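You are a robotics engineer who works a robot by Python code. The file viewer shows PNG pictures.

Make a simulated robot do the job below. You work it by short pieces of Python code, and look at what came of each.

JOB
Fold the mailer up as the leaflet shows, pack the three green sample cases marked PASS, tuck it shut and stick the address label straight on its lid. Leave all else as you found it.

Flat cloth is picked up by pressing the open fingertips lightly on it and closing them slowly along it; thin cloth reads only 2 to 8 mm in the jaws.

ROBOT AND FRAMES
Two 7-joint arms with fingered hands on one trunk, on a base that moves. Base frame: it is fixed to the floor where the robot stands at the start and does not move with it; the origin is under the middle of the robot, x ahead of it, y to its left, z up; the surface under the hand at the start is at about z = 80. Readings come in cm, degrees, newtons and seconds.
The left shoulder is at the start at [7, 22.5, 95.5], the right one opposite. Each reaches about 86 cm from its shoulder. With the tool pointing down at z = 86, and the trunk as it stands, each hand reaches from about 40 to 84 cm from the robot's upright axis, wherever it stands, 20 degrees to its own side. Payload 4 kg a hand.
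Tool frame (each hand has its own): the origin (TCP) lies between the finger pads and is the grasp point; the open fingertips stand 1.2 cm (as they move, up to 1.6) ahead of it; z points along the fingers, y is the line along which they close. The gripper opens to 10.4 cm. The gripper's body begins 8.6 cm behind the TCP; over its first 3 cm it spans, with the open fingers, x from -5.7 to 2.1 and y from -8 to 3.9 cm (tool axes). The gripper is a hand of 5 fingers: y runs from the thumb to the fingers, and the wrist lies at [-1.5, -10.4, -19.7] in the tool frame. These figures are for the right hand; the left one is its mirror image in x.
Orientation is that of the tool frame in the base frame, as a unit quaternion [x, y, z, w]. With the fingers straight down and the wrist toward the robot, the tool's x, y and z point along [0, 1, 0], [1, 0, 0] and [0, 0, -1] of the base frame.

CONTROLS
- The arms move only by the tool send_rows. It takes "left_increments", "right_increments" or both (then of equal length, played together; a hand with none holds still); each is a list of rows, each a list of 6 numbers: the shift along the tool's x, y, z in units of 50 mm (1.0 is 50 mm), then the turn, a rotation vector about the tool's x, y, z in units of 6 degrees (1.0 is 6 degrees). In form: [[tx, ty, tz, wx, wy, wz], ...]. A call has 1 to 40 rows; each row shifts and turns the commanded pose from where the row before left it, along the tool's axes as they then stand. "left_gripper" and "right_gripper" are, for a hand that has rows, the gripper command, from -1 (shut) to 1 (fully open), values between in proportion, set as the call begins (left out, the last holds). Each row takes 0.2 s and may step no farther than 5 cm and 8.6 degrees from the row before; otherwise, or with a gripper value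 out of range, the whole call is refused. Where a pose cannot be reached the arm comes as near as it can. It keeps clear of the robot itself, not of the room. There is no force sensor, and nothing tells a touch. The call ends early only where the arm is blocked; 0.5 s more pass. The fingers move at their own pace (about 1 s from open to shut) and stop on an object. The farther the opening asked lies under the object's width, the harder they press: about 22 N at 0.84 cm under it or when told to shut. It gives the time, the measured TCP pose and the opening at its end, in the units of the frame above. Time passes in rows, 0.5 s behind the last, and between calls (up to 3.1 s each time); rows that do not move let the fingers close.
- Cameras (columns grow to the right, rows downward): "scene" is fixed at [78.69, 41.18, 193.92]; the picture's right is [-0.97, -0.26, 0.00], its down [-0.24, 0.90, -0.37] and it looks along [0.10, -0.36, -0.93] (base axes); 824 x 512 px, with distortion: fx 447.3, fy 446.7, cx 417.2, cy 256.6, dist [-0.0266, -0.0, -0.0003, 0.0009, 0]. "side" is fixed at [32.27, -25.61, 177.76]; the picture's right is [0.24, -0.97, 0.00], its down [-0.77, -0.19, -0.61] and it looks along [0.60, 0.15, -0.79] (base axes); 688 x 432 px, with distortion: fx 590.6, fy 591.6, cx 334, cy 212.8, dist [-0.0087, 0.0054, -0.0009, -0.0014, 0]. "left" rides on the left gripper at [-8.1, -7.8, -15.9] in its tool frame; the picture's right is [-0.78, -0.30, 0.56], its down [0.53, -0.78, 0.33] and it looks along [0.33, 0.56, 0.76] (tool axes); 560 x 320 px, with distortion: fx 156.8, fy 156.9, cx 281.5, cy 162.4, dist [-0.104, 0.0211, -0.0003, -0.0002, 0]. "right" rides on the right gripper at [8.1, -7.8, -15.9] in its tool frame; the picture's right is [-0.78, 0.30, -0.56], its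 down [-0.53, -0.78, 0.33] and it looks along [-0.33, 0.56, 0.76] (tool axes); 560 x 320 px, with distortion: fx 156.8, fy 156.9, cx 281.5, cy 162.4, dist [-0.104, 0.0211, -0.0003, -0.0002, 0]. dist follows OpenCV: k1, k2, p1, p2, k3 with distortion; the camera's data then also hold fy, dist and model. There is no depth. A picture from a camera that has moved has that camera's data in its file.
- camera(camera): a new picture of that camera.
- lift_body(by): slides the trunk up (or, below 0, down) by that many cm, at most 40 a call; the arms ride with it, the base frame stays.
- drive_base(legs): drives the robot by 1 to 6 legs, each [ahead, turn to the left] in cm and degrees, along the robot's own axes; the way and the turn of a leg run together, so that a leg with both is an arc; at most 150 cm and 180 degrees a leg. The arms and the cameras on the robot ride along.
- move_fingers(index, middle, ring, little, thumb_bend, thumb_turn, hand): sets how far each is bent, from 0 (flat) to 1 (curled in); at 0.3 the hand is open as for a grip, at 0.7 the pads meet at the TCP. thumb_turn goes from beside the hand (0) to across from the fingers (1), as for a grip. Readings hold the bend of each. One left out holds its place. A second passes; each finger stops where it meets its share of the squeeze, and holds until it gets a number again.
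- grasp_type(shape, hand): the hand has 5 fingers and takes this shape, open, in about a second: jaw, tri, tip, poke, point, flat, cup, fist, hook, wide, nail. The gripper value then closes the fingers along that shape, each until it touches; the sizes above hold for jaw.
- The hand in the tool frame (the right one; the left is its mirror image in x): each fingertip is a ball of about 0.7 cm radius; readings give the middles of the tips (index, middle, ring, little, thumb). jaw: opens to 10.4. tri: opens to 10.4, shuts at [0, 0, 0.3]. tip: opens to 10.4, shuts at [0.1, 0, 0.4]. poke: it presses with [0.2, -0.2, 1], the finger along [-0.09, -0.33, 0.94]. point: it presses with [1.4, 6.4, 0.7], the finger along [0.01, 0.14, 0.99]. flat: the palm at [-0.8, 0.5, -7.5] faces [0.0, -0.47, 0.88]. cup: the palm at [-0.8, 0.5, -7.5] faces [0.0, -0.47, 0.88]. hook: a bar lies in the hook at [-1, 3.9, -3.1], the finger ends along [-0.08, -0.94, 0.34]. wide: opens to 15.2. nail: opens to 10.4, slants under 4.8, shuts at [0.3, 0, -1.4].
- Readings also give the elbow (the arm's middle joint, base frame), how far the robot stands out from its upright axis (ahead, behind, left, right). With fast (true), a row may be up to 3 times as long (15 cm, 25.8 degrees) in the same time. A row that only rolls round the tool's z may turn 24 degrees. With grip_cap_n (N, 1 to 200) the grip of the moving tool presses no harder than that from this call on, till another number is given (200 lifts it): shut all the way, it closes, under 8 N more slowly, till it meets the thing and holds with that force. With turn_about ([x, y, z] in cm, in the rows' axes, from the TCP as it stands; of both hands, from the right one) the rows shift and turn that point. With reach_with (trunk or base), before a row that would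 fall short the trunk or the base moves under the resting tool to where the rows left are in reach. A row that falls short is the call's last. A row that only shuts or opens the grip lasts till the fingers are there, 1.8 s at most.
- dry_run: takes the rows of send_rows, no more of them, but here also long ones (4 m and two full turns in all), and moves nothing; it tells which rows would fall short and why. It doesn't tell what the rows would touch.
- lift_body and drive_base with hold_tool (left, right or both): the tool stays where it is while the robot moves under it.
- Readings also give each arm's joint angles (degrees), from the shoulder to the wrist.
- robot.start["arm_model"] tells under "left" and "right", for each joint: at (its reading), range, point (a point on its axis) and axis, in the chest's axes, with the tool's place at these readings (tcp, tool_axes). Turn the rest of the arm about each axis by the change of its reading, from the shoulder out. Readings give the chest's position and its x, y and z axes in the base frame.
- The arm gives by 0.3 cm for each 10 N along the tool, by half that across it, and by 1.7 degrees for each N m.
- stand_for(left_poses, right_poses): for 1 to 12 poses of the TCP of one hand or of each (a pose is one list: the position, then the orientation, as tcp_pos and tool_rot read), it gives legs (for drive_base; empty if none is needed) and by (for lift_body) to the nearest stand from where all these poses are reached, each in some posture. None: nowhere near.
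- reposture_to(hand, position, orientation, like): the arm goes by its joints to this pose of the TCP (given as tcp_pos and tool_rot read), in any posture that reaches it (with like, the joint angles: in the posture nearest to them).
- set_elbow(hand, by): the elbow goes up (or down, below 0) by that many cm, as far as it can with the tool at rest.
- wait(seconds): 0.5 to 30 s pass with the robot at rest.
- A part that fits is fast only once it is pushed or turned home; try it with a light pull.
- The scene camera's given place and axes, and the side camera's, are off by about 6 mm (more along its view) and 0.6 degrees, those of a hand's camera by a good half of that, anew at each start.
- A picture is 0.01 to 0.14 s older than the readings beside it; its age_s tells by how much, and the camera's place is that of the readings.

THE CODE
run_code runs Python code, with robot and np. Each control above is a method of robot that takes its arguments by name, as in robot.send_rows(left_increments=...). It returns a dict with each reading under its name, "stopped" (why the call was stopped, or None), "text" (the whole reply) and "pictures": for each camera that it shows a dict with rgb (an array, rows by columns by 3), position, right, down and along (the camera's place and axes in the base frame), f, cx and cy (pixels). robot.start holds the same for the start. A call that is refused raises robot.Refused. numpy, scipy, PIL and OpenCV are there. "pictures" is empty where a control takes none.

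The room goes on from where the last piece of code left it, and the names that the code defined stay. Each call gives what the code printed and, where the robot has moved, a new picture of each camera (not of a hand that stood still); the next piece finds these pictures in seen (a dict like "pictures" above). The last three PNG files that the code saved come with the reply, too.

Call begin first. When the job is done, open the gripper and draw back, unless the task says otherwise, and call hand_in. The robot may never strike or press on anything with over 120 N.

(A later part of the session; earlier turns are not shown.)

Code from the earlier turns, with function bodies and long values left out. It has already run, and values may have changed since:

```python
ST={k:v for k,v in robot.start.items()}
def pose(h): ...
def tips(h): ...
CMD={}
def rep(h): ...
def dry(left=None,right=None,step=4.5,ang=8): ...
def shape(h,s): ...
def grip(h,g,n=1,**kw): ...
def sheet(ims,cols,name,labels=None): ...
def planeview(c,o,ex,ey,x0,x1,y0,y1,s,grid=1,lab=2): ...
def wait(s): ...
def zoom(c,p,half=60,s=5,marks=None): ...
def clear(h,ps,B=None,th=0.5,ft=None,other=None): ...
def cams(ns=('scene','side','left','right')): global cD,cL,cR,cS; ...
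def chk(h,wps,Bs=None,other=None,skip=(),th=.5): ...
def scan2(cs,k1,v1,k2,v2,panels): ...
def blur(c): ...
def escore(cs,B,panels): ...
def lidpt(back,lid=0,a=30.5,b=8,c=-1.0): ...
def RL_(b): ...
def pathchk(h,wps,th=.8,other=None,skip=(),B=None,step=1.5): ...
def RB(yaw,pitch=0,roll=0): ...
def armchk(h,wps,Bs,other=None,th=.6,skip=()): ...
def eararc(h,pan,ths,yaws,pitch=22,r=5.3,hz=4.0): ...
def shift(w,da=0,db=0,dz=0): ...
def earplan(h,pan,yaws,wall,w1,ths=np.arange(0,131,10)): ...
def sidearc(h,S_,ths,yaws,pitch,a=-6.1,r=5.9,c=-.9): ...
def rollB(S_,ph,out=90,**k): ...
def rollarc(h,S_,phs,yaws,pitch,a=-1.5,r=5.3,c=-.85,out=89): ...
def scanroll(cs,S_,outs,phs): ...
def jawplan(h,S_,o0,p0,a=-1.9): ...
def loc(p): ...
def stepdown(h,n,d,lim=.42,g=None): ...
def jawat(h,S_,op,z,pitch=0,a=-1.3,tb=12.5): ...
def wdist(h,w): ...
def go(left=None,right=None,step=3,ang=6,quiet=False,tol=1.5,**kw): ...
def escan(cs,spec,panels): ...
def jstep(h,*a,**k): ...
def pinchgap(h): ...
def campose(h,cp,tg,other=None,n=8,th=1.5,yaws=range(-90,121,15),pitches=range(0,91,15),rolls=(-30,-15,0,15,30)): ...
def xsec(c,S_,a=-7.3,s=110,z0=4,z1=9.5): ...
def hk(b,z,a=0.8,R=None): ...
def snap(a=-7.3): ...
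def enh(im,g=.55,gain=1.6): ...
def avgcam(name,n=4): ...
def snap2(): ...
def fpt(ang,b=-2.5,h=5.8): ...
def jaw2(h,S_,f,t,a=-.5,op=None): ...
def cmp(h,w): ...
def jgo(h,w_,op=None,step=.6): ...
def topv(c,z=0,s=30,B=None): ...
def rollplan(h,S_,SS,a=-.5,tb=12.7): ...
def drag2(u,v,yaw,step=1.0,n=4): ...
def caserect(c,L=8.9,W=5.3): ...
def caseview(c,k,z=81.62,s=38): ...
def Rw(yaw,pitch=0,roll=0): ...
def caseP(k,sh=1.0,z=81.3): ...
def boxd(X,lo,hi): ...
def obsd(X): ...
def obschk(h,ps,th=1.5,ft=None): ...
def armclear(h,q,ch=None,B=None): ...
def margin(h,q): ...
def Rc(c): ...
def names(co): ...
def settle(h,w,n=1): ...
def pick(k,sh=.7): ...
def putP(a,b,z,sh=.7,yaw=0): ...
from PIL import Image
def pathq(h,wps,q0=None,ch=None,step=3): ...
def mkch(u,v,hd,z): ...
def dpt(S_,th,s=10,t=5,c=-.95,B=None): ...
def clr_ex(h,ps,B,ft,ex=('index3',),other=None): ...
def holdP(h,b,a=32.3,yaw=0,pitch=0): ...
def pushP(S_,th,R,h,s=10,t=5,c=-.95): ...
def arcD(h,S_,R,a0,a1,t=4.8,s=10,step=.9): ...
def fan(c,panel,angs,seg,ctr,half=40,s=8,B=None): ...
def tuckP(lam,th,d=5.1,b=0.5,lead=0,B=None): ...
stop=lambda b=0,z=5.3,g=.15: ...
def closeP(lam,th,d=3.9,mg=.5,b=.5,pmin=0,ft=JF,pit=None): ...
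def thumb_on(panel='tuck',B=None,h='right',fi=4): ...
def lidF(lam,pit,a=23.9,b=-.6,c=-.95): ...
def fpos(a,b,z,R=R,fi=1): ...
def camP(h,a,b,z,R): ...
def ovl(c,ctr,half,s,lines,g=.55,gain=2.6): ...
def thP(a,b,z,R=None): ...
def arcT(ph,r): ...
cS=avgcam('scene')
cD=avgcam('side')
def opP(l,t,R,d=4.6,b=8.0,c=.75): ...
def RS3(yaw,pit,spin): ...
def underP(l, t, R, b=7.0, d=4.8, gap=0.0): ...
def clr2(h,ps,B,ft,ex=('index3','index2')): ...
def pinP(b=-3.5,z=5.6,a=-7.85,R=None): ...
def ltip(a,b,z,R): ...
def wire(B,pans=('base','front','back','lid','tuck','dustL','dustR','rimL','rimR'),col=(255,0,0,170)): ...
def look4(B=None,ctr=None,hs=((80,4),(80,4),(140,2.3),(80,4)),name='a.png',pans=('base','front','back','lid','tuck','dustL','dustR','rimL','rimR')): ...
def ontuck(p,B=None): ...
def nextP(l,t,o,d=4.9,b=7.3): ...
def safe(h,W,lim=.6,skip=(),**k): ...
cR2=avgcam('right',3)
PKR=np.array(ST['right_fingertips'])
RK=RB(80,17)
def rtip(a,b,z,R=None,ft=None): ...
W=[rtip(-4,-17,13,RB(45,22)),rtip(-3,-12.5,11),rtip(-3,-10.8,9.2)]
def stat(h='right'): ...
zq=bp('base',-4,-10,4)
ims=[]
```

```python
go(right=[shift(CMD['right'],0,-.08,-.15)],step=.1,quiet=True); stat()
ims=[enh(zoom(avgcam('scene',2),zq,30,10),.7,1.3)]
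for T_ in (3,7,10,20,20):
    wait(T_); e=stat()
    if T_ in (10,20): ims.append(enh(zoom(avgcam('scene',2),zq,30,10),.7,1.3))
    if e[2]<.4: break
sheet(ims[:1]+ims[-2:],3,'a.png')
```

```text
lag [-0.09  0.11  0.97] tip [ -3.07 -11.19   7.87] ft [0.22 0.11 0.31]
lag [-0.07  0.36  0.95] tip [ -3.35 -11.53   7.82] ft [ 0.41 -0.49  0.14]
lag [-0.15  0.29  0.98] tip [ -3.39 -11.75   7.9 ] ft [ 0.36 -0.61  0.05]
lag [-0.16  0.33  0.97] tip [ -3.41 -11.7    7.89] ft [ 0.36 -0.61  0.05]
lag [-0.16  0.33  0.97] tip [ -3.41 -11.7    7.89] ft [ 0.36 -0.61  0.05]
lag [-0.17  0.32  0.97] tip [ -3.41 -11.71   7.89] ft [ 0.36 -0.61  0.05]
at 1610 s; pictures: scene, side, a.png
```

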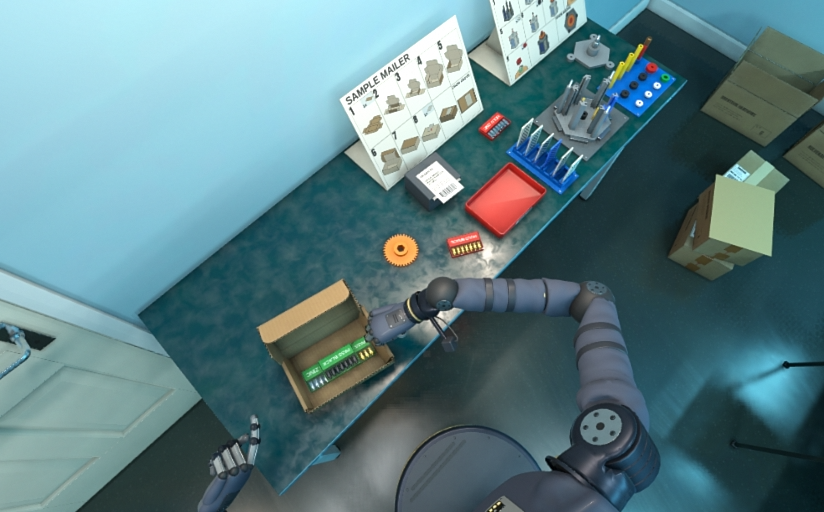

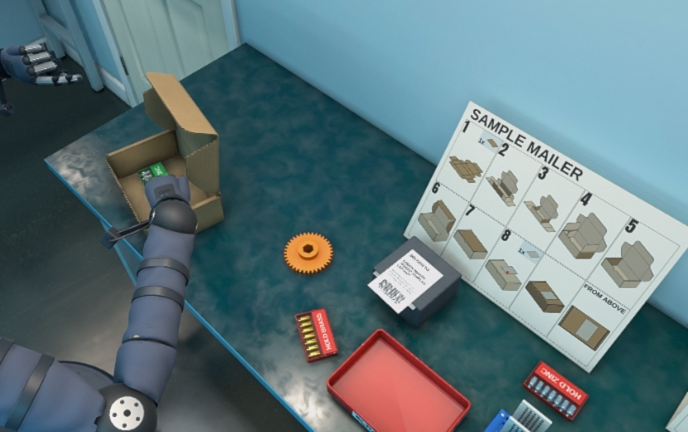

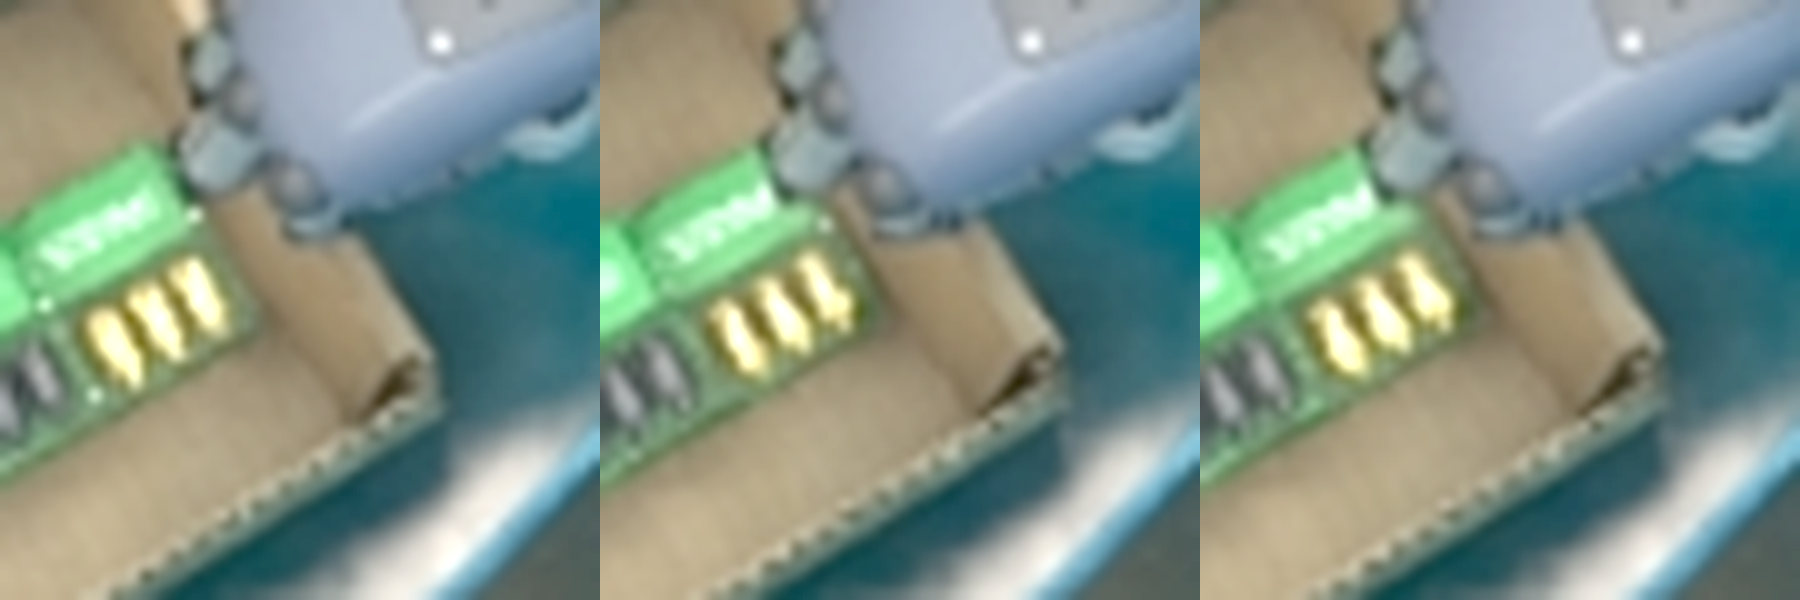

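```python
go(right=[shift(CMD['right'],0,0.1,1.2),shift(CMD['right'],0,0.1,3.5)],step=.4,quiet=True)
W=[rtip(-4,-18,13,RB(45,22))]; safe('right',W); go(right=W,step=3,quiet=True)
CS=cams(); BX['v']-=.6; edgefit([cS,cD],['u','v','yaw'],['outL','outR','rimL','rimR','front','back'])
def profile(name='a.png'):
    global cR2
    wP=camP('right',-13.5,-11.2,10,RB(0,62))
    W=[camP('right',-14,-12.5,18,RB(0,35)),wP]
    safe('right',W); go(right=W,step=3,ang=6,quiet=True)
    cR2=avgcam('right',3); Rb,tb=ptf('base')
    return enh(planeview(cR2,bp('base',-7.3,0,0),-Rb[:,1],Rb[:,2],9,13.5,5,9.5,180,grid=.5),.7,1.4)
a=profile(); sheet([a,enh(zoom(avgcam('scene',2),bp('base',-2,-9,4),40,10),.7,1.3)],2,'a.png')
```

```text
right 8 {}
{'u': 73.39, 'v': 76.08, 'yaw': -13.41} n [208, 196] med 0.73
right 16 {}
at 1617 s; pictures: scene, right, side, a.png
```

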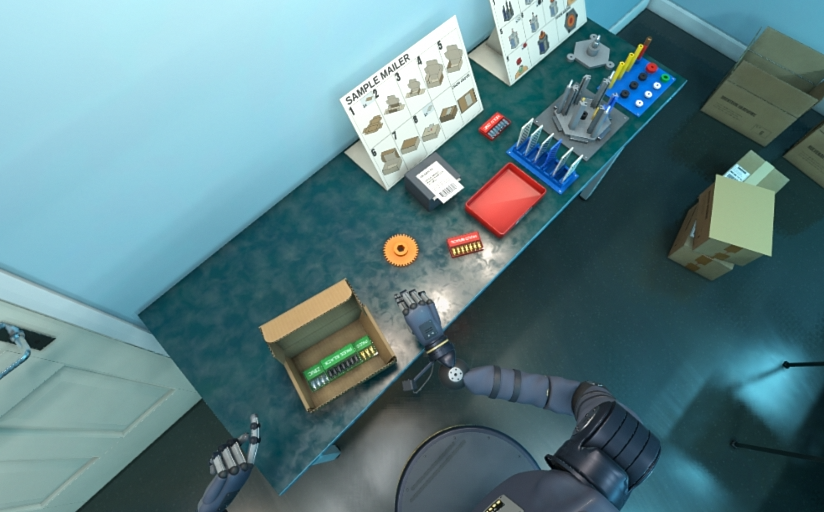

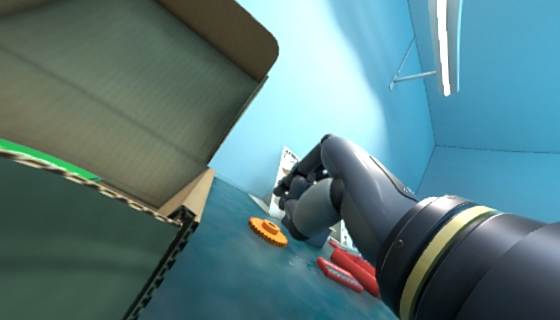

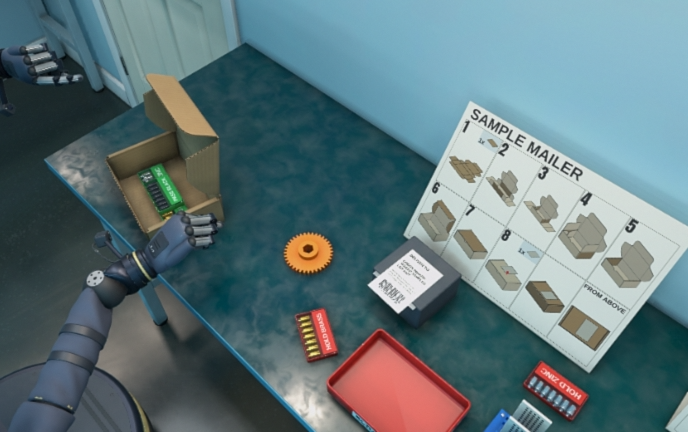

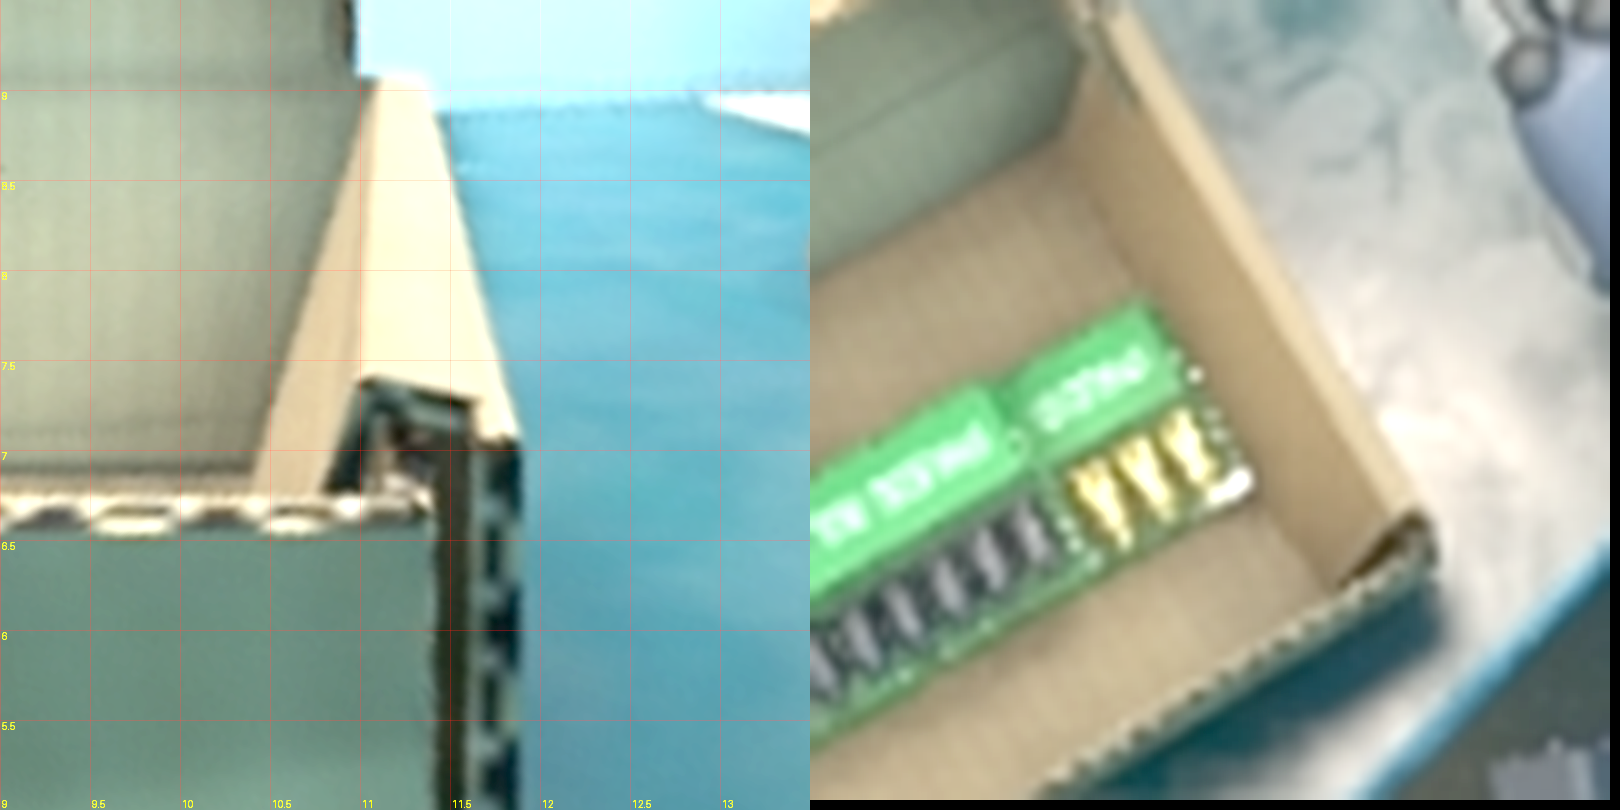

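```python
BX.update(rimR=77,inR=86); BX['u']-=.1; BX['v']-=.05
go(right=[camP('right',-14,-13,21,RB(0,30))],step=3,ang=6,quiet=True)
shape('right','jaw'); grip('right',4.0/5.2-1,4)
JP2=[((7.6,10.5),(13.2,9.6)),((7.4,7.0),(12.8,6.4)),((7.4,4.8),(12.6,4.5)),((7.8,3.3),(12.55,3.3)),((8.9,2.75),(12.75,2.9)),((9.6,2.6),(12.8,2.7))]
ws=[jaw2('right','R',f,t,a=-3.9) for f,t in JP2]
W=[(bp('base',-4.5,-19,13),RB(50,14)),shift(ws[0][0],0,-3,1),ws[0][0]]
safe('right',W); go(right=W,step=3,quiet=True)
for i in (1,2): jgo('right',ws[i][0],step=.8)
ims=[]; zq=bp('base',-5,-10.5,4)
for i in (3,4,5):
    jgo('right',ws[i][0],op=ws[i][1],step=.4); print(pinchgap('right'))
ims.append(enh(zoom(avgcam('scene',2),zq,30,10),.7,1.3))
grip('right',-1,4); print(pinchgap('right'),[loc(x).round(2).tolist() for x in tips('right')]); rep('right')
ims.append(enh(zoom(avgcam('scene',2),zq,30,10),.7,1.3))
ims.append(enh(zoom(avgcam('right',2),bp('base',-6,-11,5),37,8),.7,1.3))
sheet(ims,3,'a.png')
```

```text
right 23 {}
err [-0.18  0.01 -0.14] rot [-0.  -0.1  0.1] idx [-4.68 -7.38  6.71] mid [-2.95 -7.39  6.72] thb [ -4.13 -12.82   6.21]
err [-0.32 -0.09 -0.1 ] rot [ 0.  -0.2  0.2] idx [-4.8  -7.41  4.56] mid [-3.07 -7.41  4.57] thb [ -4.24 -12.86   4.34]
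err [-0.03  0.01  0.04] rot [-0.1 -0.1  0.1] idx [-4.51 -7.57  3.22] mid [-2.79 -7.94  3.36] thb [ -3.8  -13.03   3.42]
5.27
err [-0.21  0.15  0.08] rot [ 0.1 -0.1  0.2] idx [-4.81 -8.6   2.75] mid [-3.05 -8.62  2.79] thb [ -4.1  -12.71   2.94]
4.1
err [-0.23  0.21  0.09] rot [-0.1 -0.2  0.2] idx [-4.75 -9.49  2.69] mid [-3.06 -9.48  2.65] thb [ -4.2  -11.93   2.97]
2.46
1.86 [[-4.69, -9.78, 2.78], [-2.95, -9.86, 2.71], [-1.28, -9.7, 3.19], [0.23, -9.84, 4.28], [-4.19, -11.67, 3.07]]
right at [66.76 66.17 83.39] err [-0.18  0.02  0.19] rot [-0.15 -0.11  0.34] open 1.41
at 1632 s; pictures: scene, right, side, a.png
```

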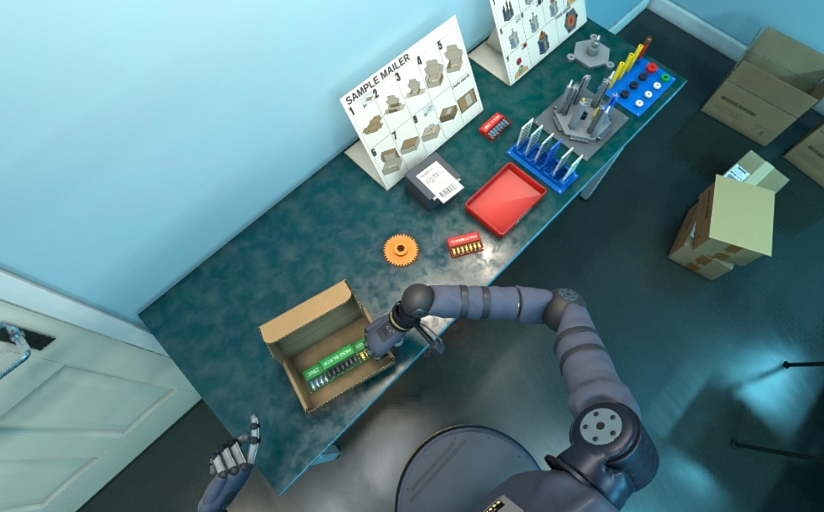

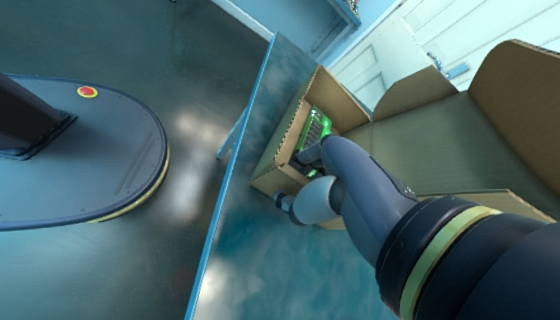

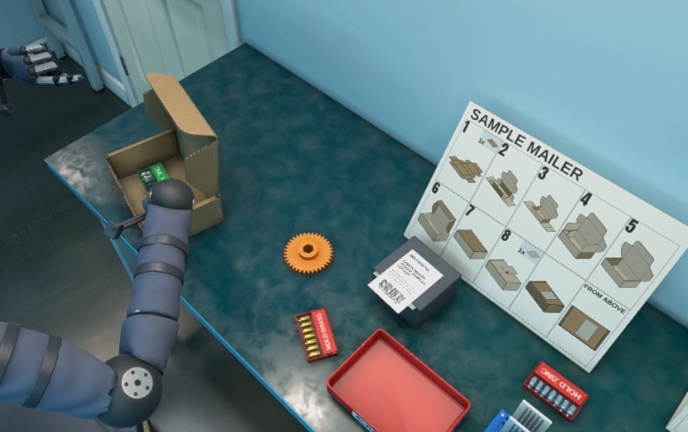

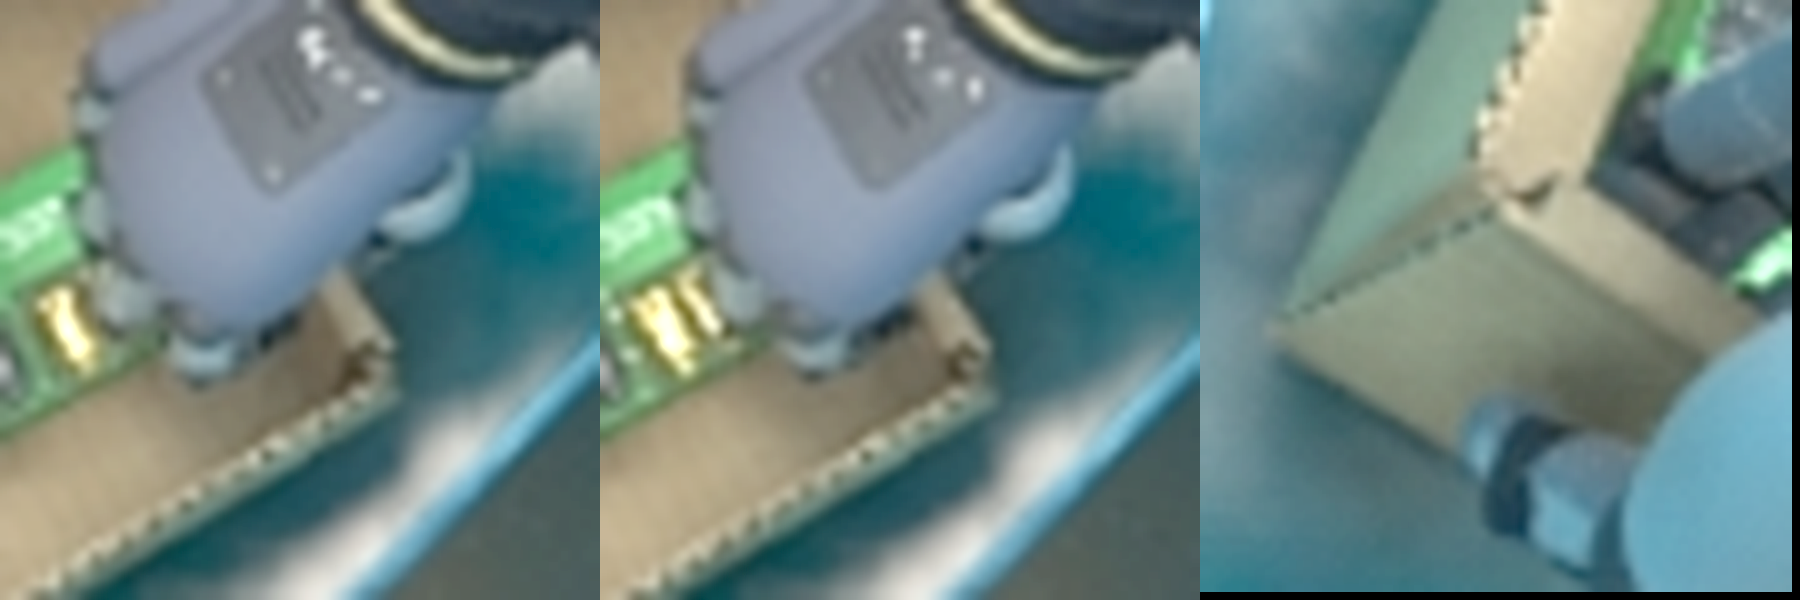

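```python
wait(3); print(pinchgap('right'),ST['right_opening'])
go(right=[shift(CMD['right'],0,0,.45)],step=.15,quiet=True); print(pinchgap('right'),ST['right_opening'])
go(right=[shift(CMD['right'],0,0,-.45)],step=.15,quiet=True); print(pinchgap('right'),ST['right_opening'])
wait(10); print(pinchgap('right'),ST['right_opening'])
ims=[enh(zoom(avgcam('scene',2),zq,30,10),.7,1.3)]
for op in (1.6,2.4,3.6):
    grip('right',op/5.2-1,3)
    print(op,pinchgap('right'),[loc(x).round(2).tolist() for x in tips('right')[[0,1,4]]])
    if op>2: ims.append(enh(zoom(avgcam('scene',2),zq,30,10),.7,1.3))
sheet(ims,3,'a.png')
```

```text
1.84 1.29
1.92 1.23
1.89 1.24
1.94 1.14
1.6 2.4 [[-4.86, -9.64, 2.44], [-2.95, -9.56, 2.46], [-4.14, -11.99, 2.79]]
2.4 3.92 [[-4.61, -9.2, 2.33], [-2.99, -9.2, 2.34], [-4.04, -13.11, 2.65]]
3.6 5.13 [[-4.61, -8.62, 2.33], [-2.96, -8.61, 2.34], [-4.03, -13.74, 2.64]]
at 1651 s; pictures: scene, right, side, a.png
```

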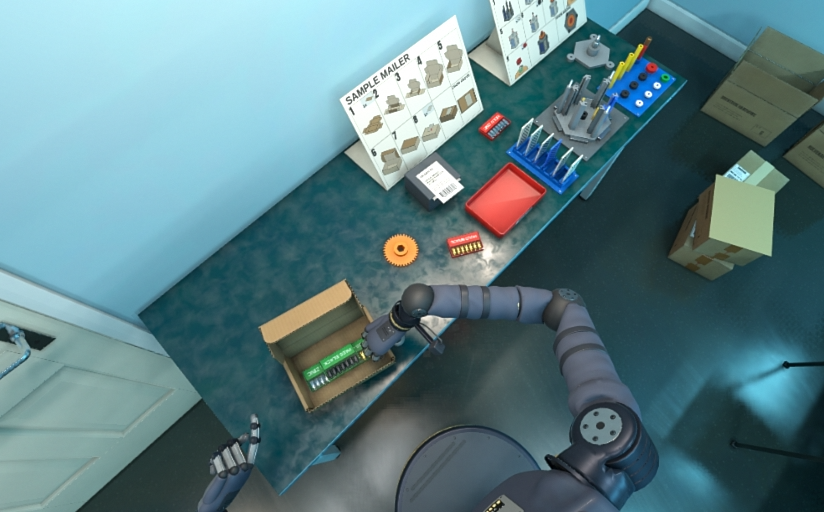

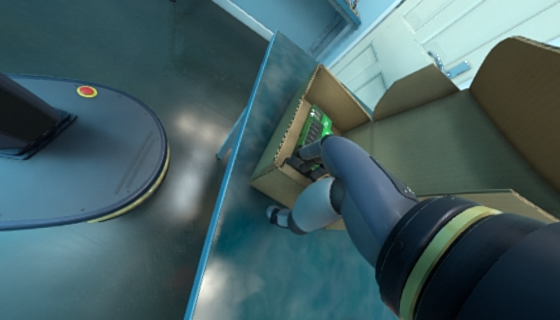

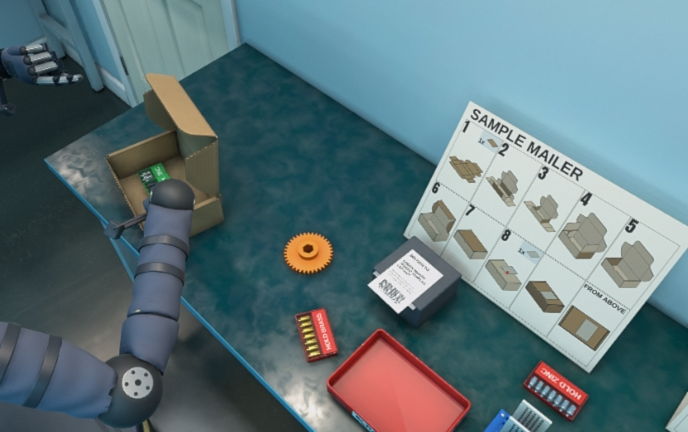

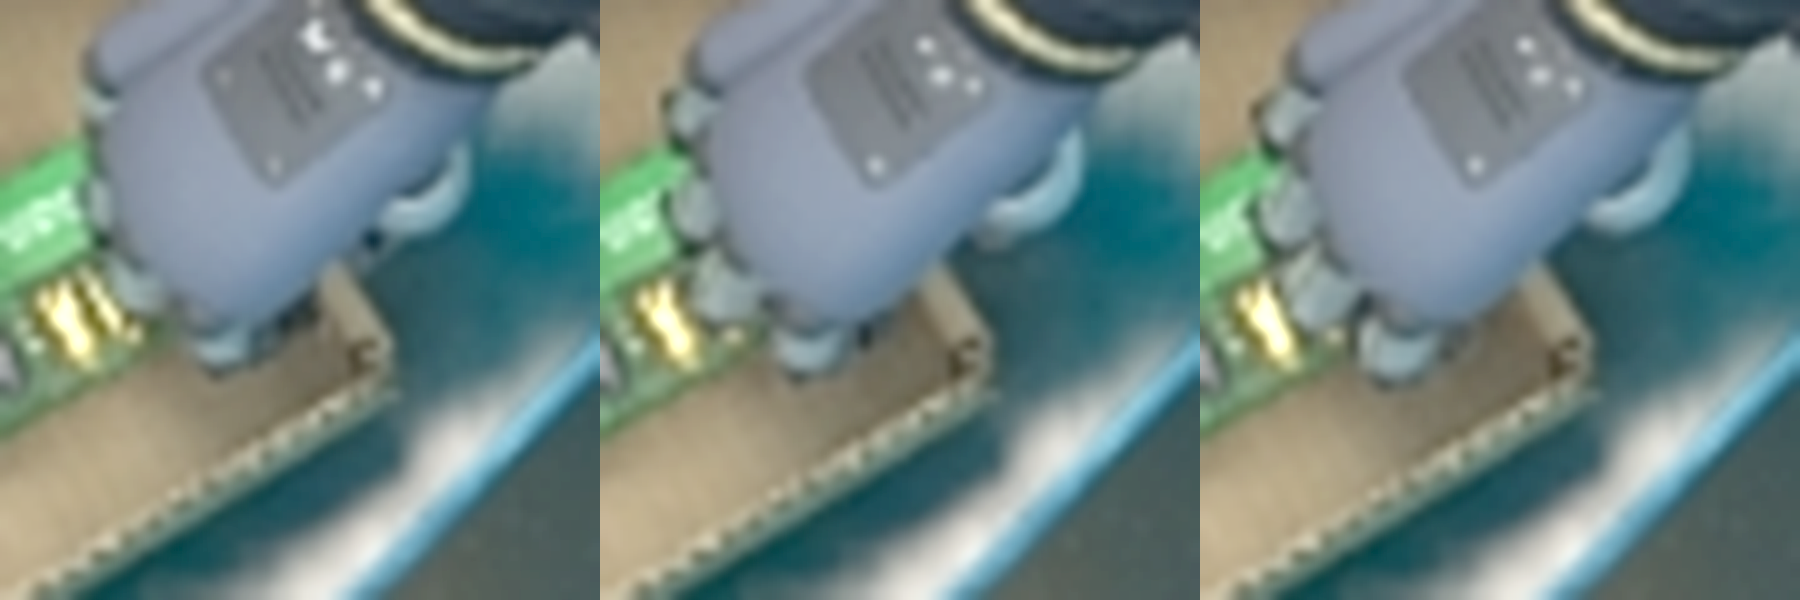

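```python
BX.update(rimR=87,inR=93)
go(right=[shift(CMD['right'],0,.3,3),shift(CMD['right'],0,.6,9)],step=1.2,quiet=True)
CS=cams(); edgefit([cS,cD],['u','v','yaw'],['outL','outR','rimL','rimR','front','back'])
wC=camP('right',-9.5,-8,21,RB(0,15))
W=[shift(CMD['right'],-.5,-6,2),(bp('base',-3,-19,12),RB(40,12)),shift(wC,-1,-1.5,2),wC]
safe('right',W); go(right=W,step=3,quiet=True)
cR1=avgcam('right',3)
b=ovl(cR1,bp('base',-1,-9,3),(80,80),5,[],.7,1.4)
a=profile(); sheet([a,b],2,'a.png')
```

```text
{'u': 73.5, 'v': 76.29, 'yaw': -13.69} n [190, 137] med 0.7
right 27 {}
right 10 {}
at 1659 s; pictures: scene, right, side, a.png
```

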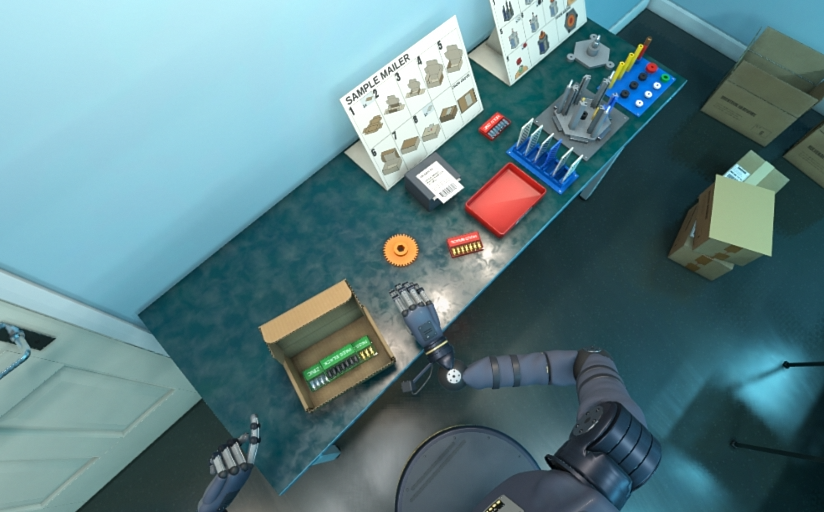

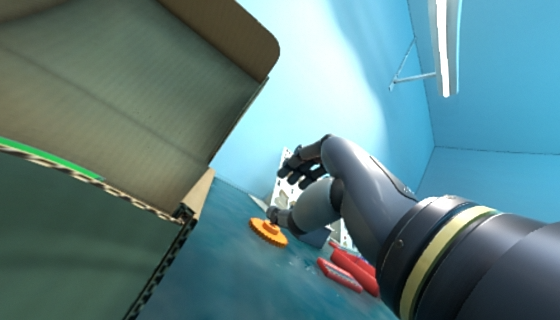

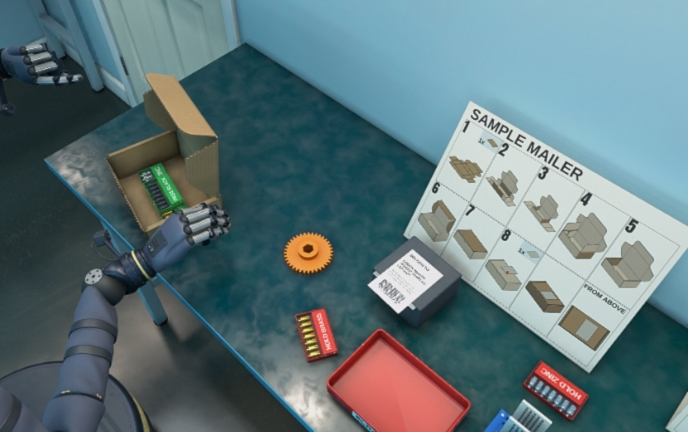

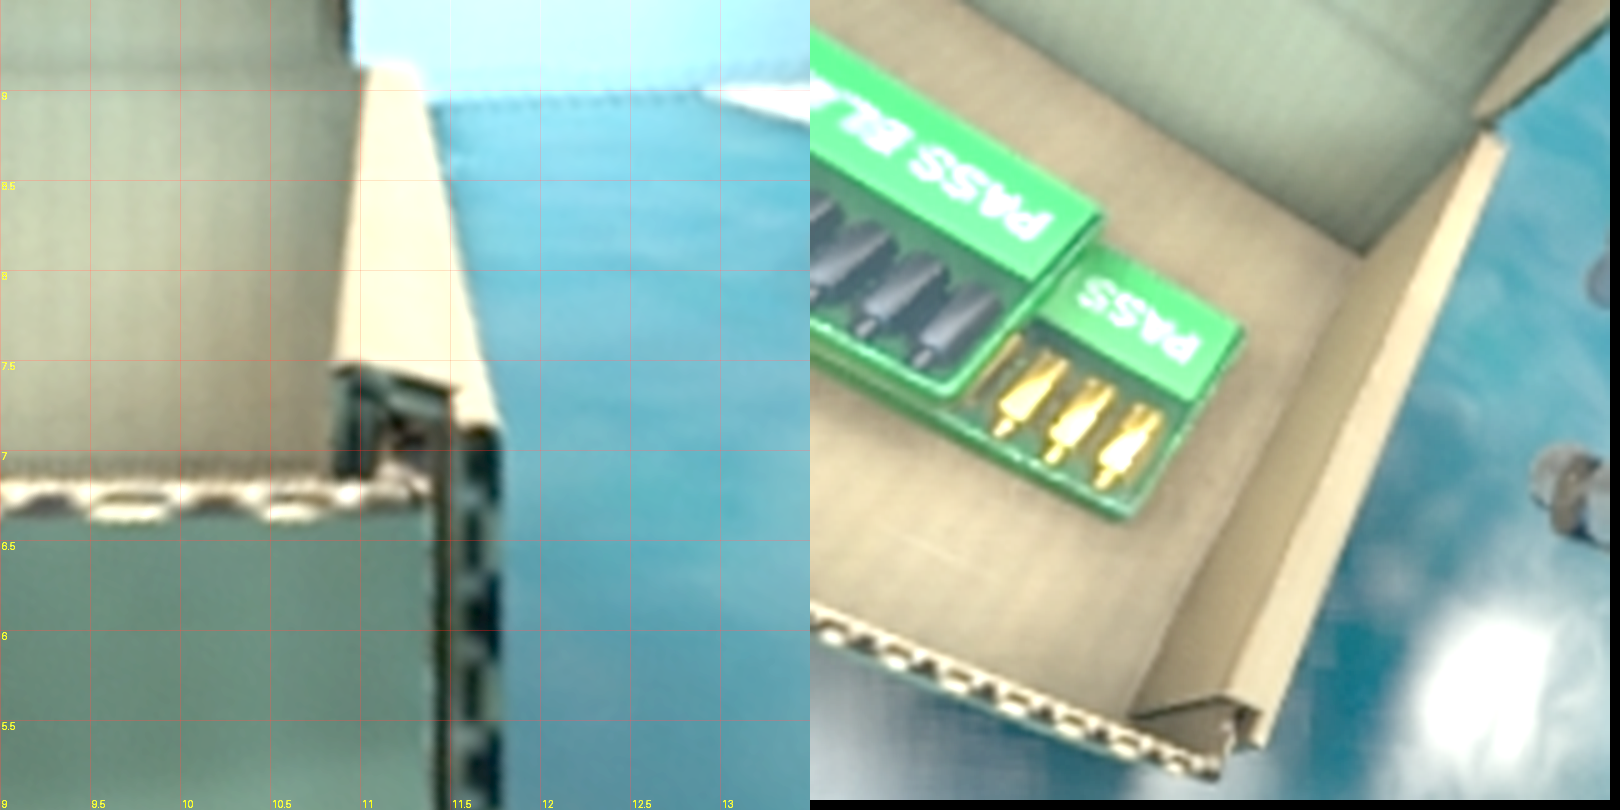

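```python
CS=cams(); BX.update(rimR=76,inR=104)
edgefit([cS,cD,cR1,cR2],['u','v','yaw'],['outL','outR','rimL','rimR','front','back'],rng=(3,2,2,2,1.5,1.5))
Rb,tb=ptf('base')
a=enh(planeview(cR1,bp('base',0,0,0),-Rb[:,1],Rb[:,0],7,14,-8,8,60,grid=.5),.7,1.4)
b=enh(planeview(cR1,bp('base',0,0,7.4),-Rb[:,1],Rb[:,0],7,14,-8,8,60,grid=.5),.7,1.4)
c=enh(planeview(cR1,bp('base',7.1,0,0),-Rb[:,1],Rb[:,2],7,14,-2,10,60,grid=.5),.7,1.4)
sheet([a,b,c],3,'a.png')
```

```text
{'u': 73.31, 'v': 76.24, 'yaw': -13.78} n [186, 142, 106, 53] med 0.5
at 1659 s; pictures: a.png
```

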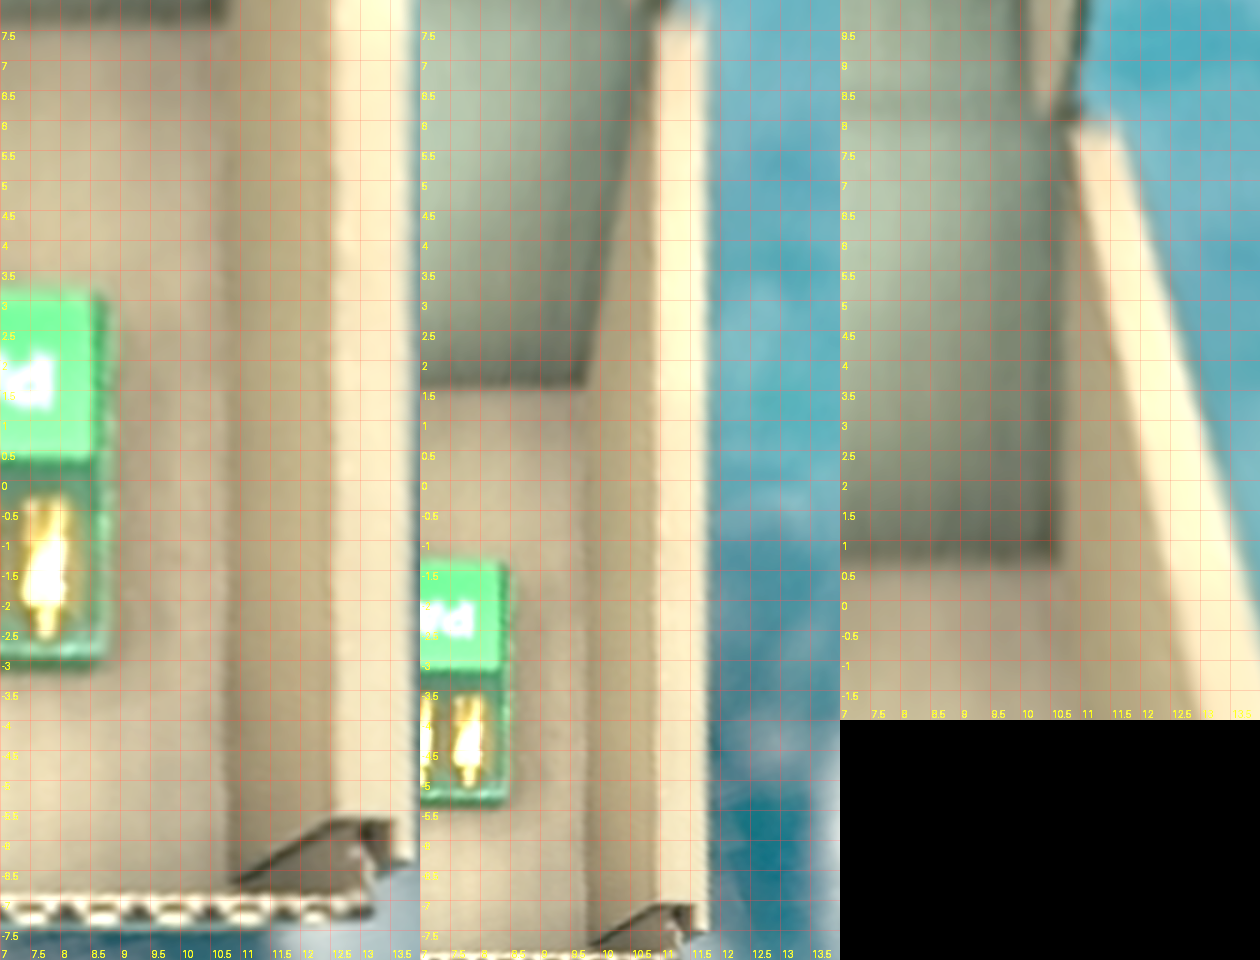

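```python
print(loc(pose('left')[0]),ST['left_joint angles'])
wPL=camP('left',-13.5,11.2,10,RB(0,62))
W=[(bp('base',-3,25,22),RS3(-10,75,-45)),(bp('base',0,23,20),RS3(-5,62,-20)),shift(wPL,0,1,6),wPL]
pathchk('left',W,th=2)
print([(a,c) for a,b,c,d in pathq('left',W,step=5)])
r=dry(left=W)
```

```text
[-4.72 24.69 21.7 ] [57.5, 72.2, -87.1, 100.3, 36.4, 43.6, -38.3]
left 23 {}
[(44, (4, 44)), (44, (4, 44)), (44, (4, 43)), (44, (4, 43)), (43, (4, 41)), (42, (4, 39)), (41, (4, 37)), (41, (4, 36)), (41, (4, 37)), (42, (4, 40)), (44, (4, 42)), (45, (2, 38)), (47, (2, 44))]
every row is in reach
left fingertips at the last pose, as now bent (base frame): [[119.1, 37.5, 95.3], [114.8, 44.9, 91.8], [115.4, 46.4, 91.8], [116.0, 47.5, 92.0], [116.2, 39.9, 93.7]]
at 1659 s; pictures: scene, side
```

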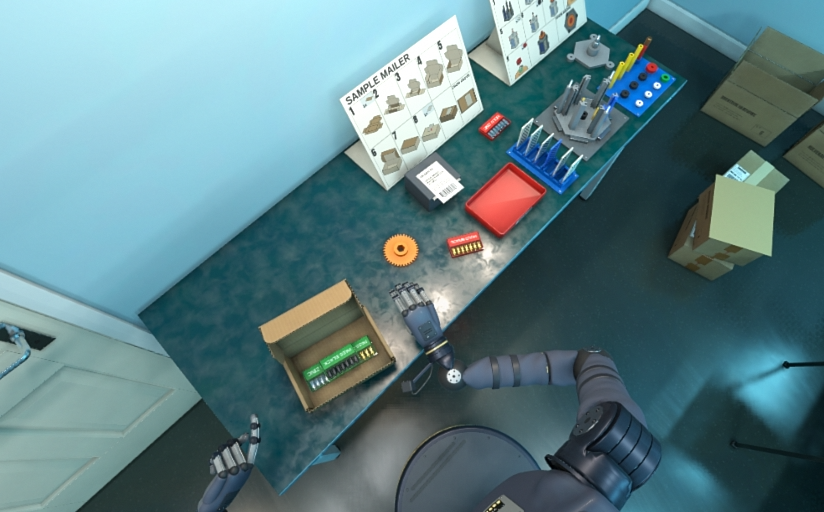

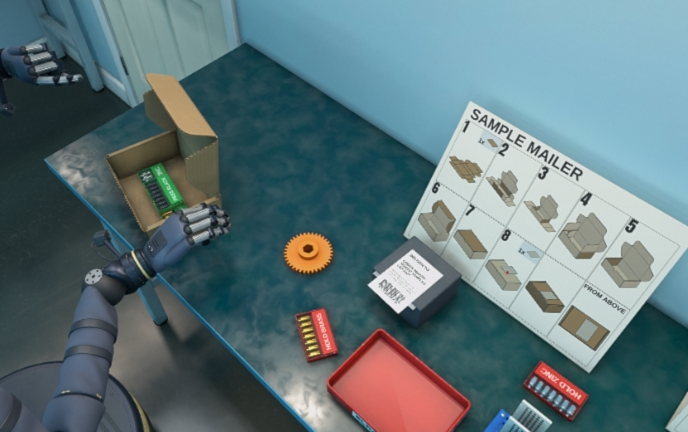

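```python
go(left=W,step=3,ang=6); print(ST['left_joint angles'])
cL2=avgcam('left',3); Rb,tb=ptf('base')
a=enh(planeview(cL2,bp('base',-7.3,0,0),-Rb[:,1],Rb[:,2],-13.5,-9,5,9.5,180,grid=.5),.7,1.4)
wCL=camP('left',-9.5,8,21,RB(0,15))
W=[camP('left',-14,12.5,18,RB(0,35)),shift(wCL,-1,1.5,2),wCL]
safe('left',W); go(left=W,step=3,quiet=True); print(ST['left_joint angles'])
cL1=avgcam('left',3)
b=enh(planeview(cL1,bp('base',0,0,0),-Rb[:,1],Rb[:,0],-14,-7,-8,8,55,grid=.5),.7,1.4)
c=enh(planeview(cL1,bp('base',0,0,7.4),-Rb[:,1],Rb[:,0],-14,-7,-8,8,55,grid=.5),.7,1.4)
o=Image.new('RGB',(1600,880)); o.paste(a,(0,0)); o.paste(b,(815,0)); o.paste(c,(1205,0)); o.save('a.png')
```

```text
left at [81.89 93.93 89.39] err [-0.1  -0.06 -0.33] rot [ 0.12  0.04 -0.15] open 9.63
[38.9, 44.2, -76.0, 92.5, 106.8, 46.9, -50.7]
left 12 {}
[21.3, 13.2, -18.7, 102.9, 12.4, -67.0, 9.8]
at 1668 s; pictures: scene, left, side, a.png
```

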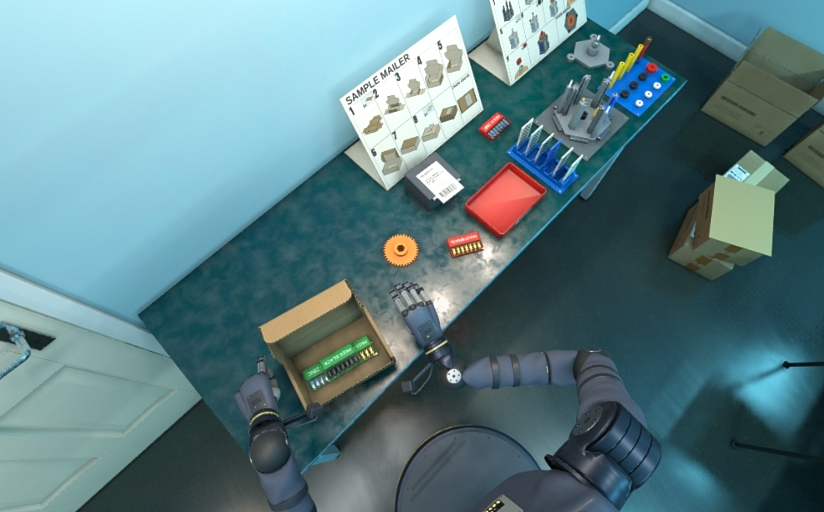

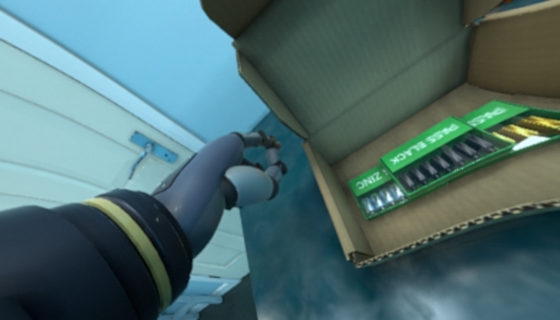

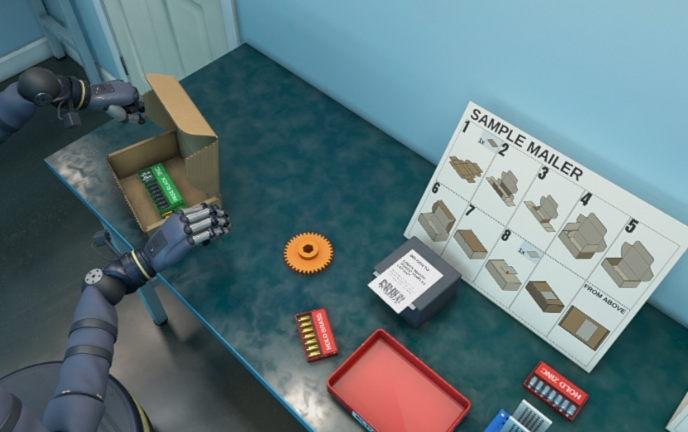

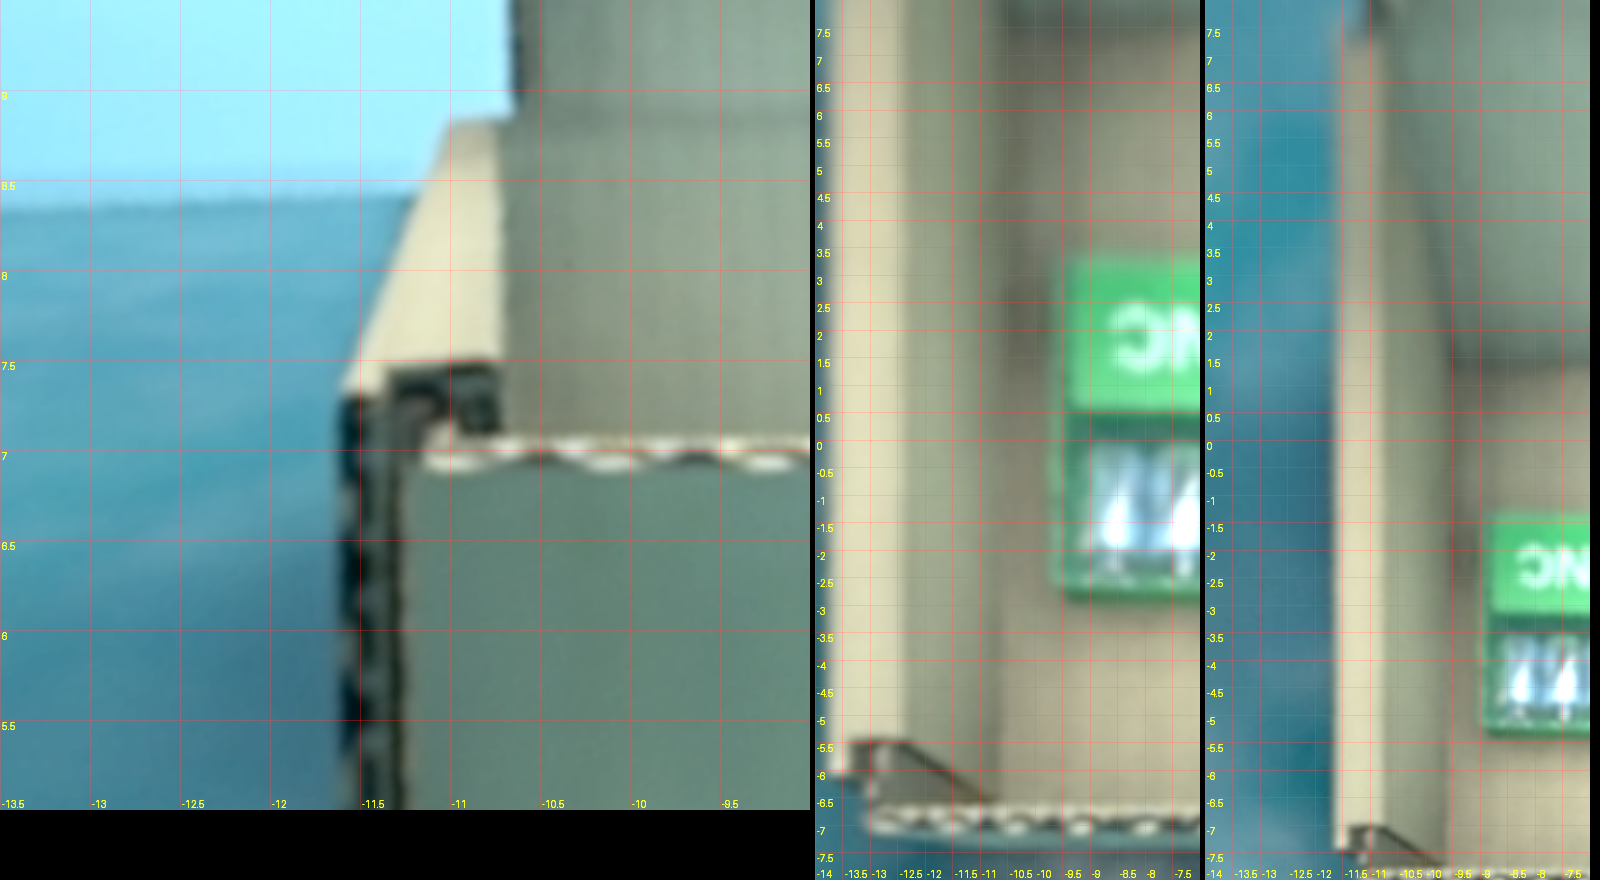

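```python
go(left=[shift(CMD['left'],-2,8,6)],step=3,quiet=True)
go(right=[camP('right',-14,-13,20,RB(0,35))],step=3,ang=6,quiet=True)
shape('right','poke'); PKR=np.array([[.21,.08,.3]]+np.array(ST['right_fingertips'])[1:].tolist())
RK=RB(82,20)
W=[rtip(-4,-17,13,RB(45,22)),rtip(-3.4,-12.5,11),rtip(-3.4,-11.0,8.9)]
safe('right',W); go(right=W,step=2.5,ang=5,quiet=True); settle('right',W[-1],2); stat()
ims=[]; zq=bp('base',-4,-10,4)
for i in range(10):
    go(right=[shift(CMD['right'],0,0,-.25)],step=.125,quiet=True); e=stat()
    b_=loc(tips('right')[0])[1]
    if e[2]>.7 or b_>-10.45 or b_<-11.7: break
sheet([enh(zoom(avgcam('scene',2),zq,30,10),.7,1.3),enh(zoom(avgcam('right',2),bp('base',-6,-11,6),30,10),.7,1.3)],2,'a.png')
```

```text
right 20 {('index3', 'feR'): (1.0, 19), ('index3', 'outR'): (1.2, 19), ('index3', 'rimR'): (0.8, 19), ('index3', 'inR'): (0.8, 19)}
lag [-0.17 -0.14  0.01] tip [ -3.24 -10.96   8.96] ft [0.11 0.05 0.27]
lag [-0.19 -0.26 -0.  ] tip [ -3.26 -11.09   8.7 ] ft [0.11 0.05 0.27]
lag [-0.22  0.06 -0.03] tip [ -3.3  -10.76   8.42] ft [0.11 0.05 0.27]
lag [-0.25  0.02  0.11] tip [ -3.32 -10.8    8.31] ft [0.11 0.05 0.27]
lag [-0.18 -0.02  0.03] tip [ -3.26 -10.85   7.98] ft [0.11 0.05 0.27]
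lag [-0.08  0.17  0.23] tip [ -3.24 -10.61   7.97] ft [0.2  0.09 0.25]
lag [-0.26 -0.04  0.42] tip [ -3.42 -10.82   7.91] ft [0.2  0.09 0.25]
lag [-0.19  0.1   0.17] tip [ -3.29 -10.3    7.33] ft [0.19 0.42 0.45]
at 1683 s; pictures: scene, right, left, side, a.png
```

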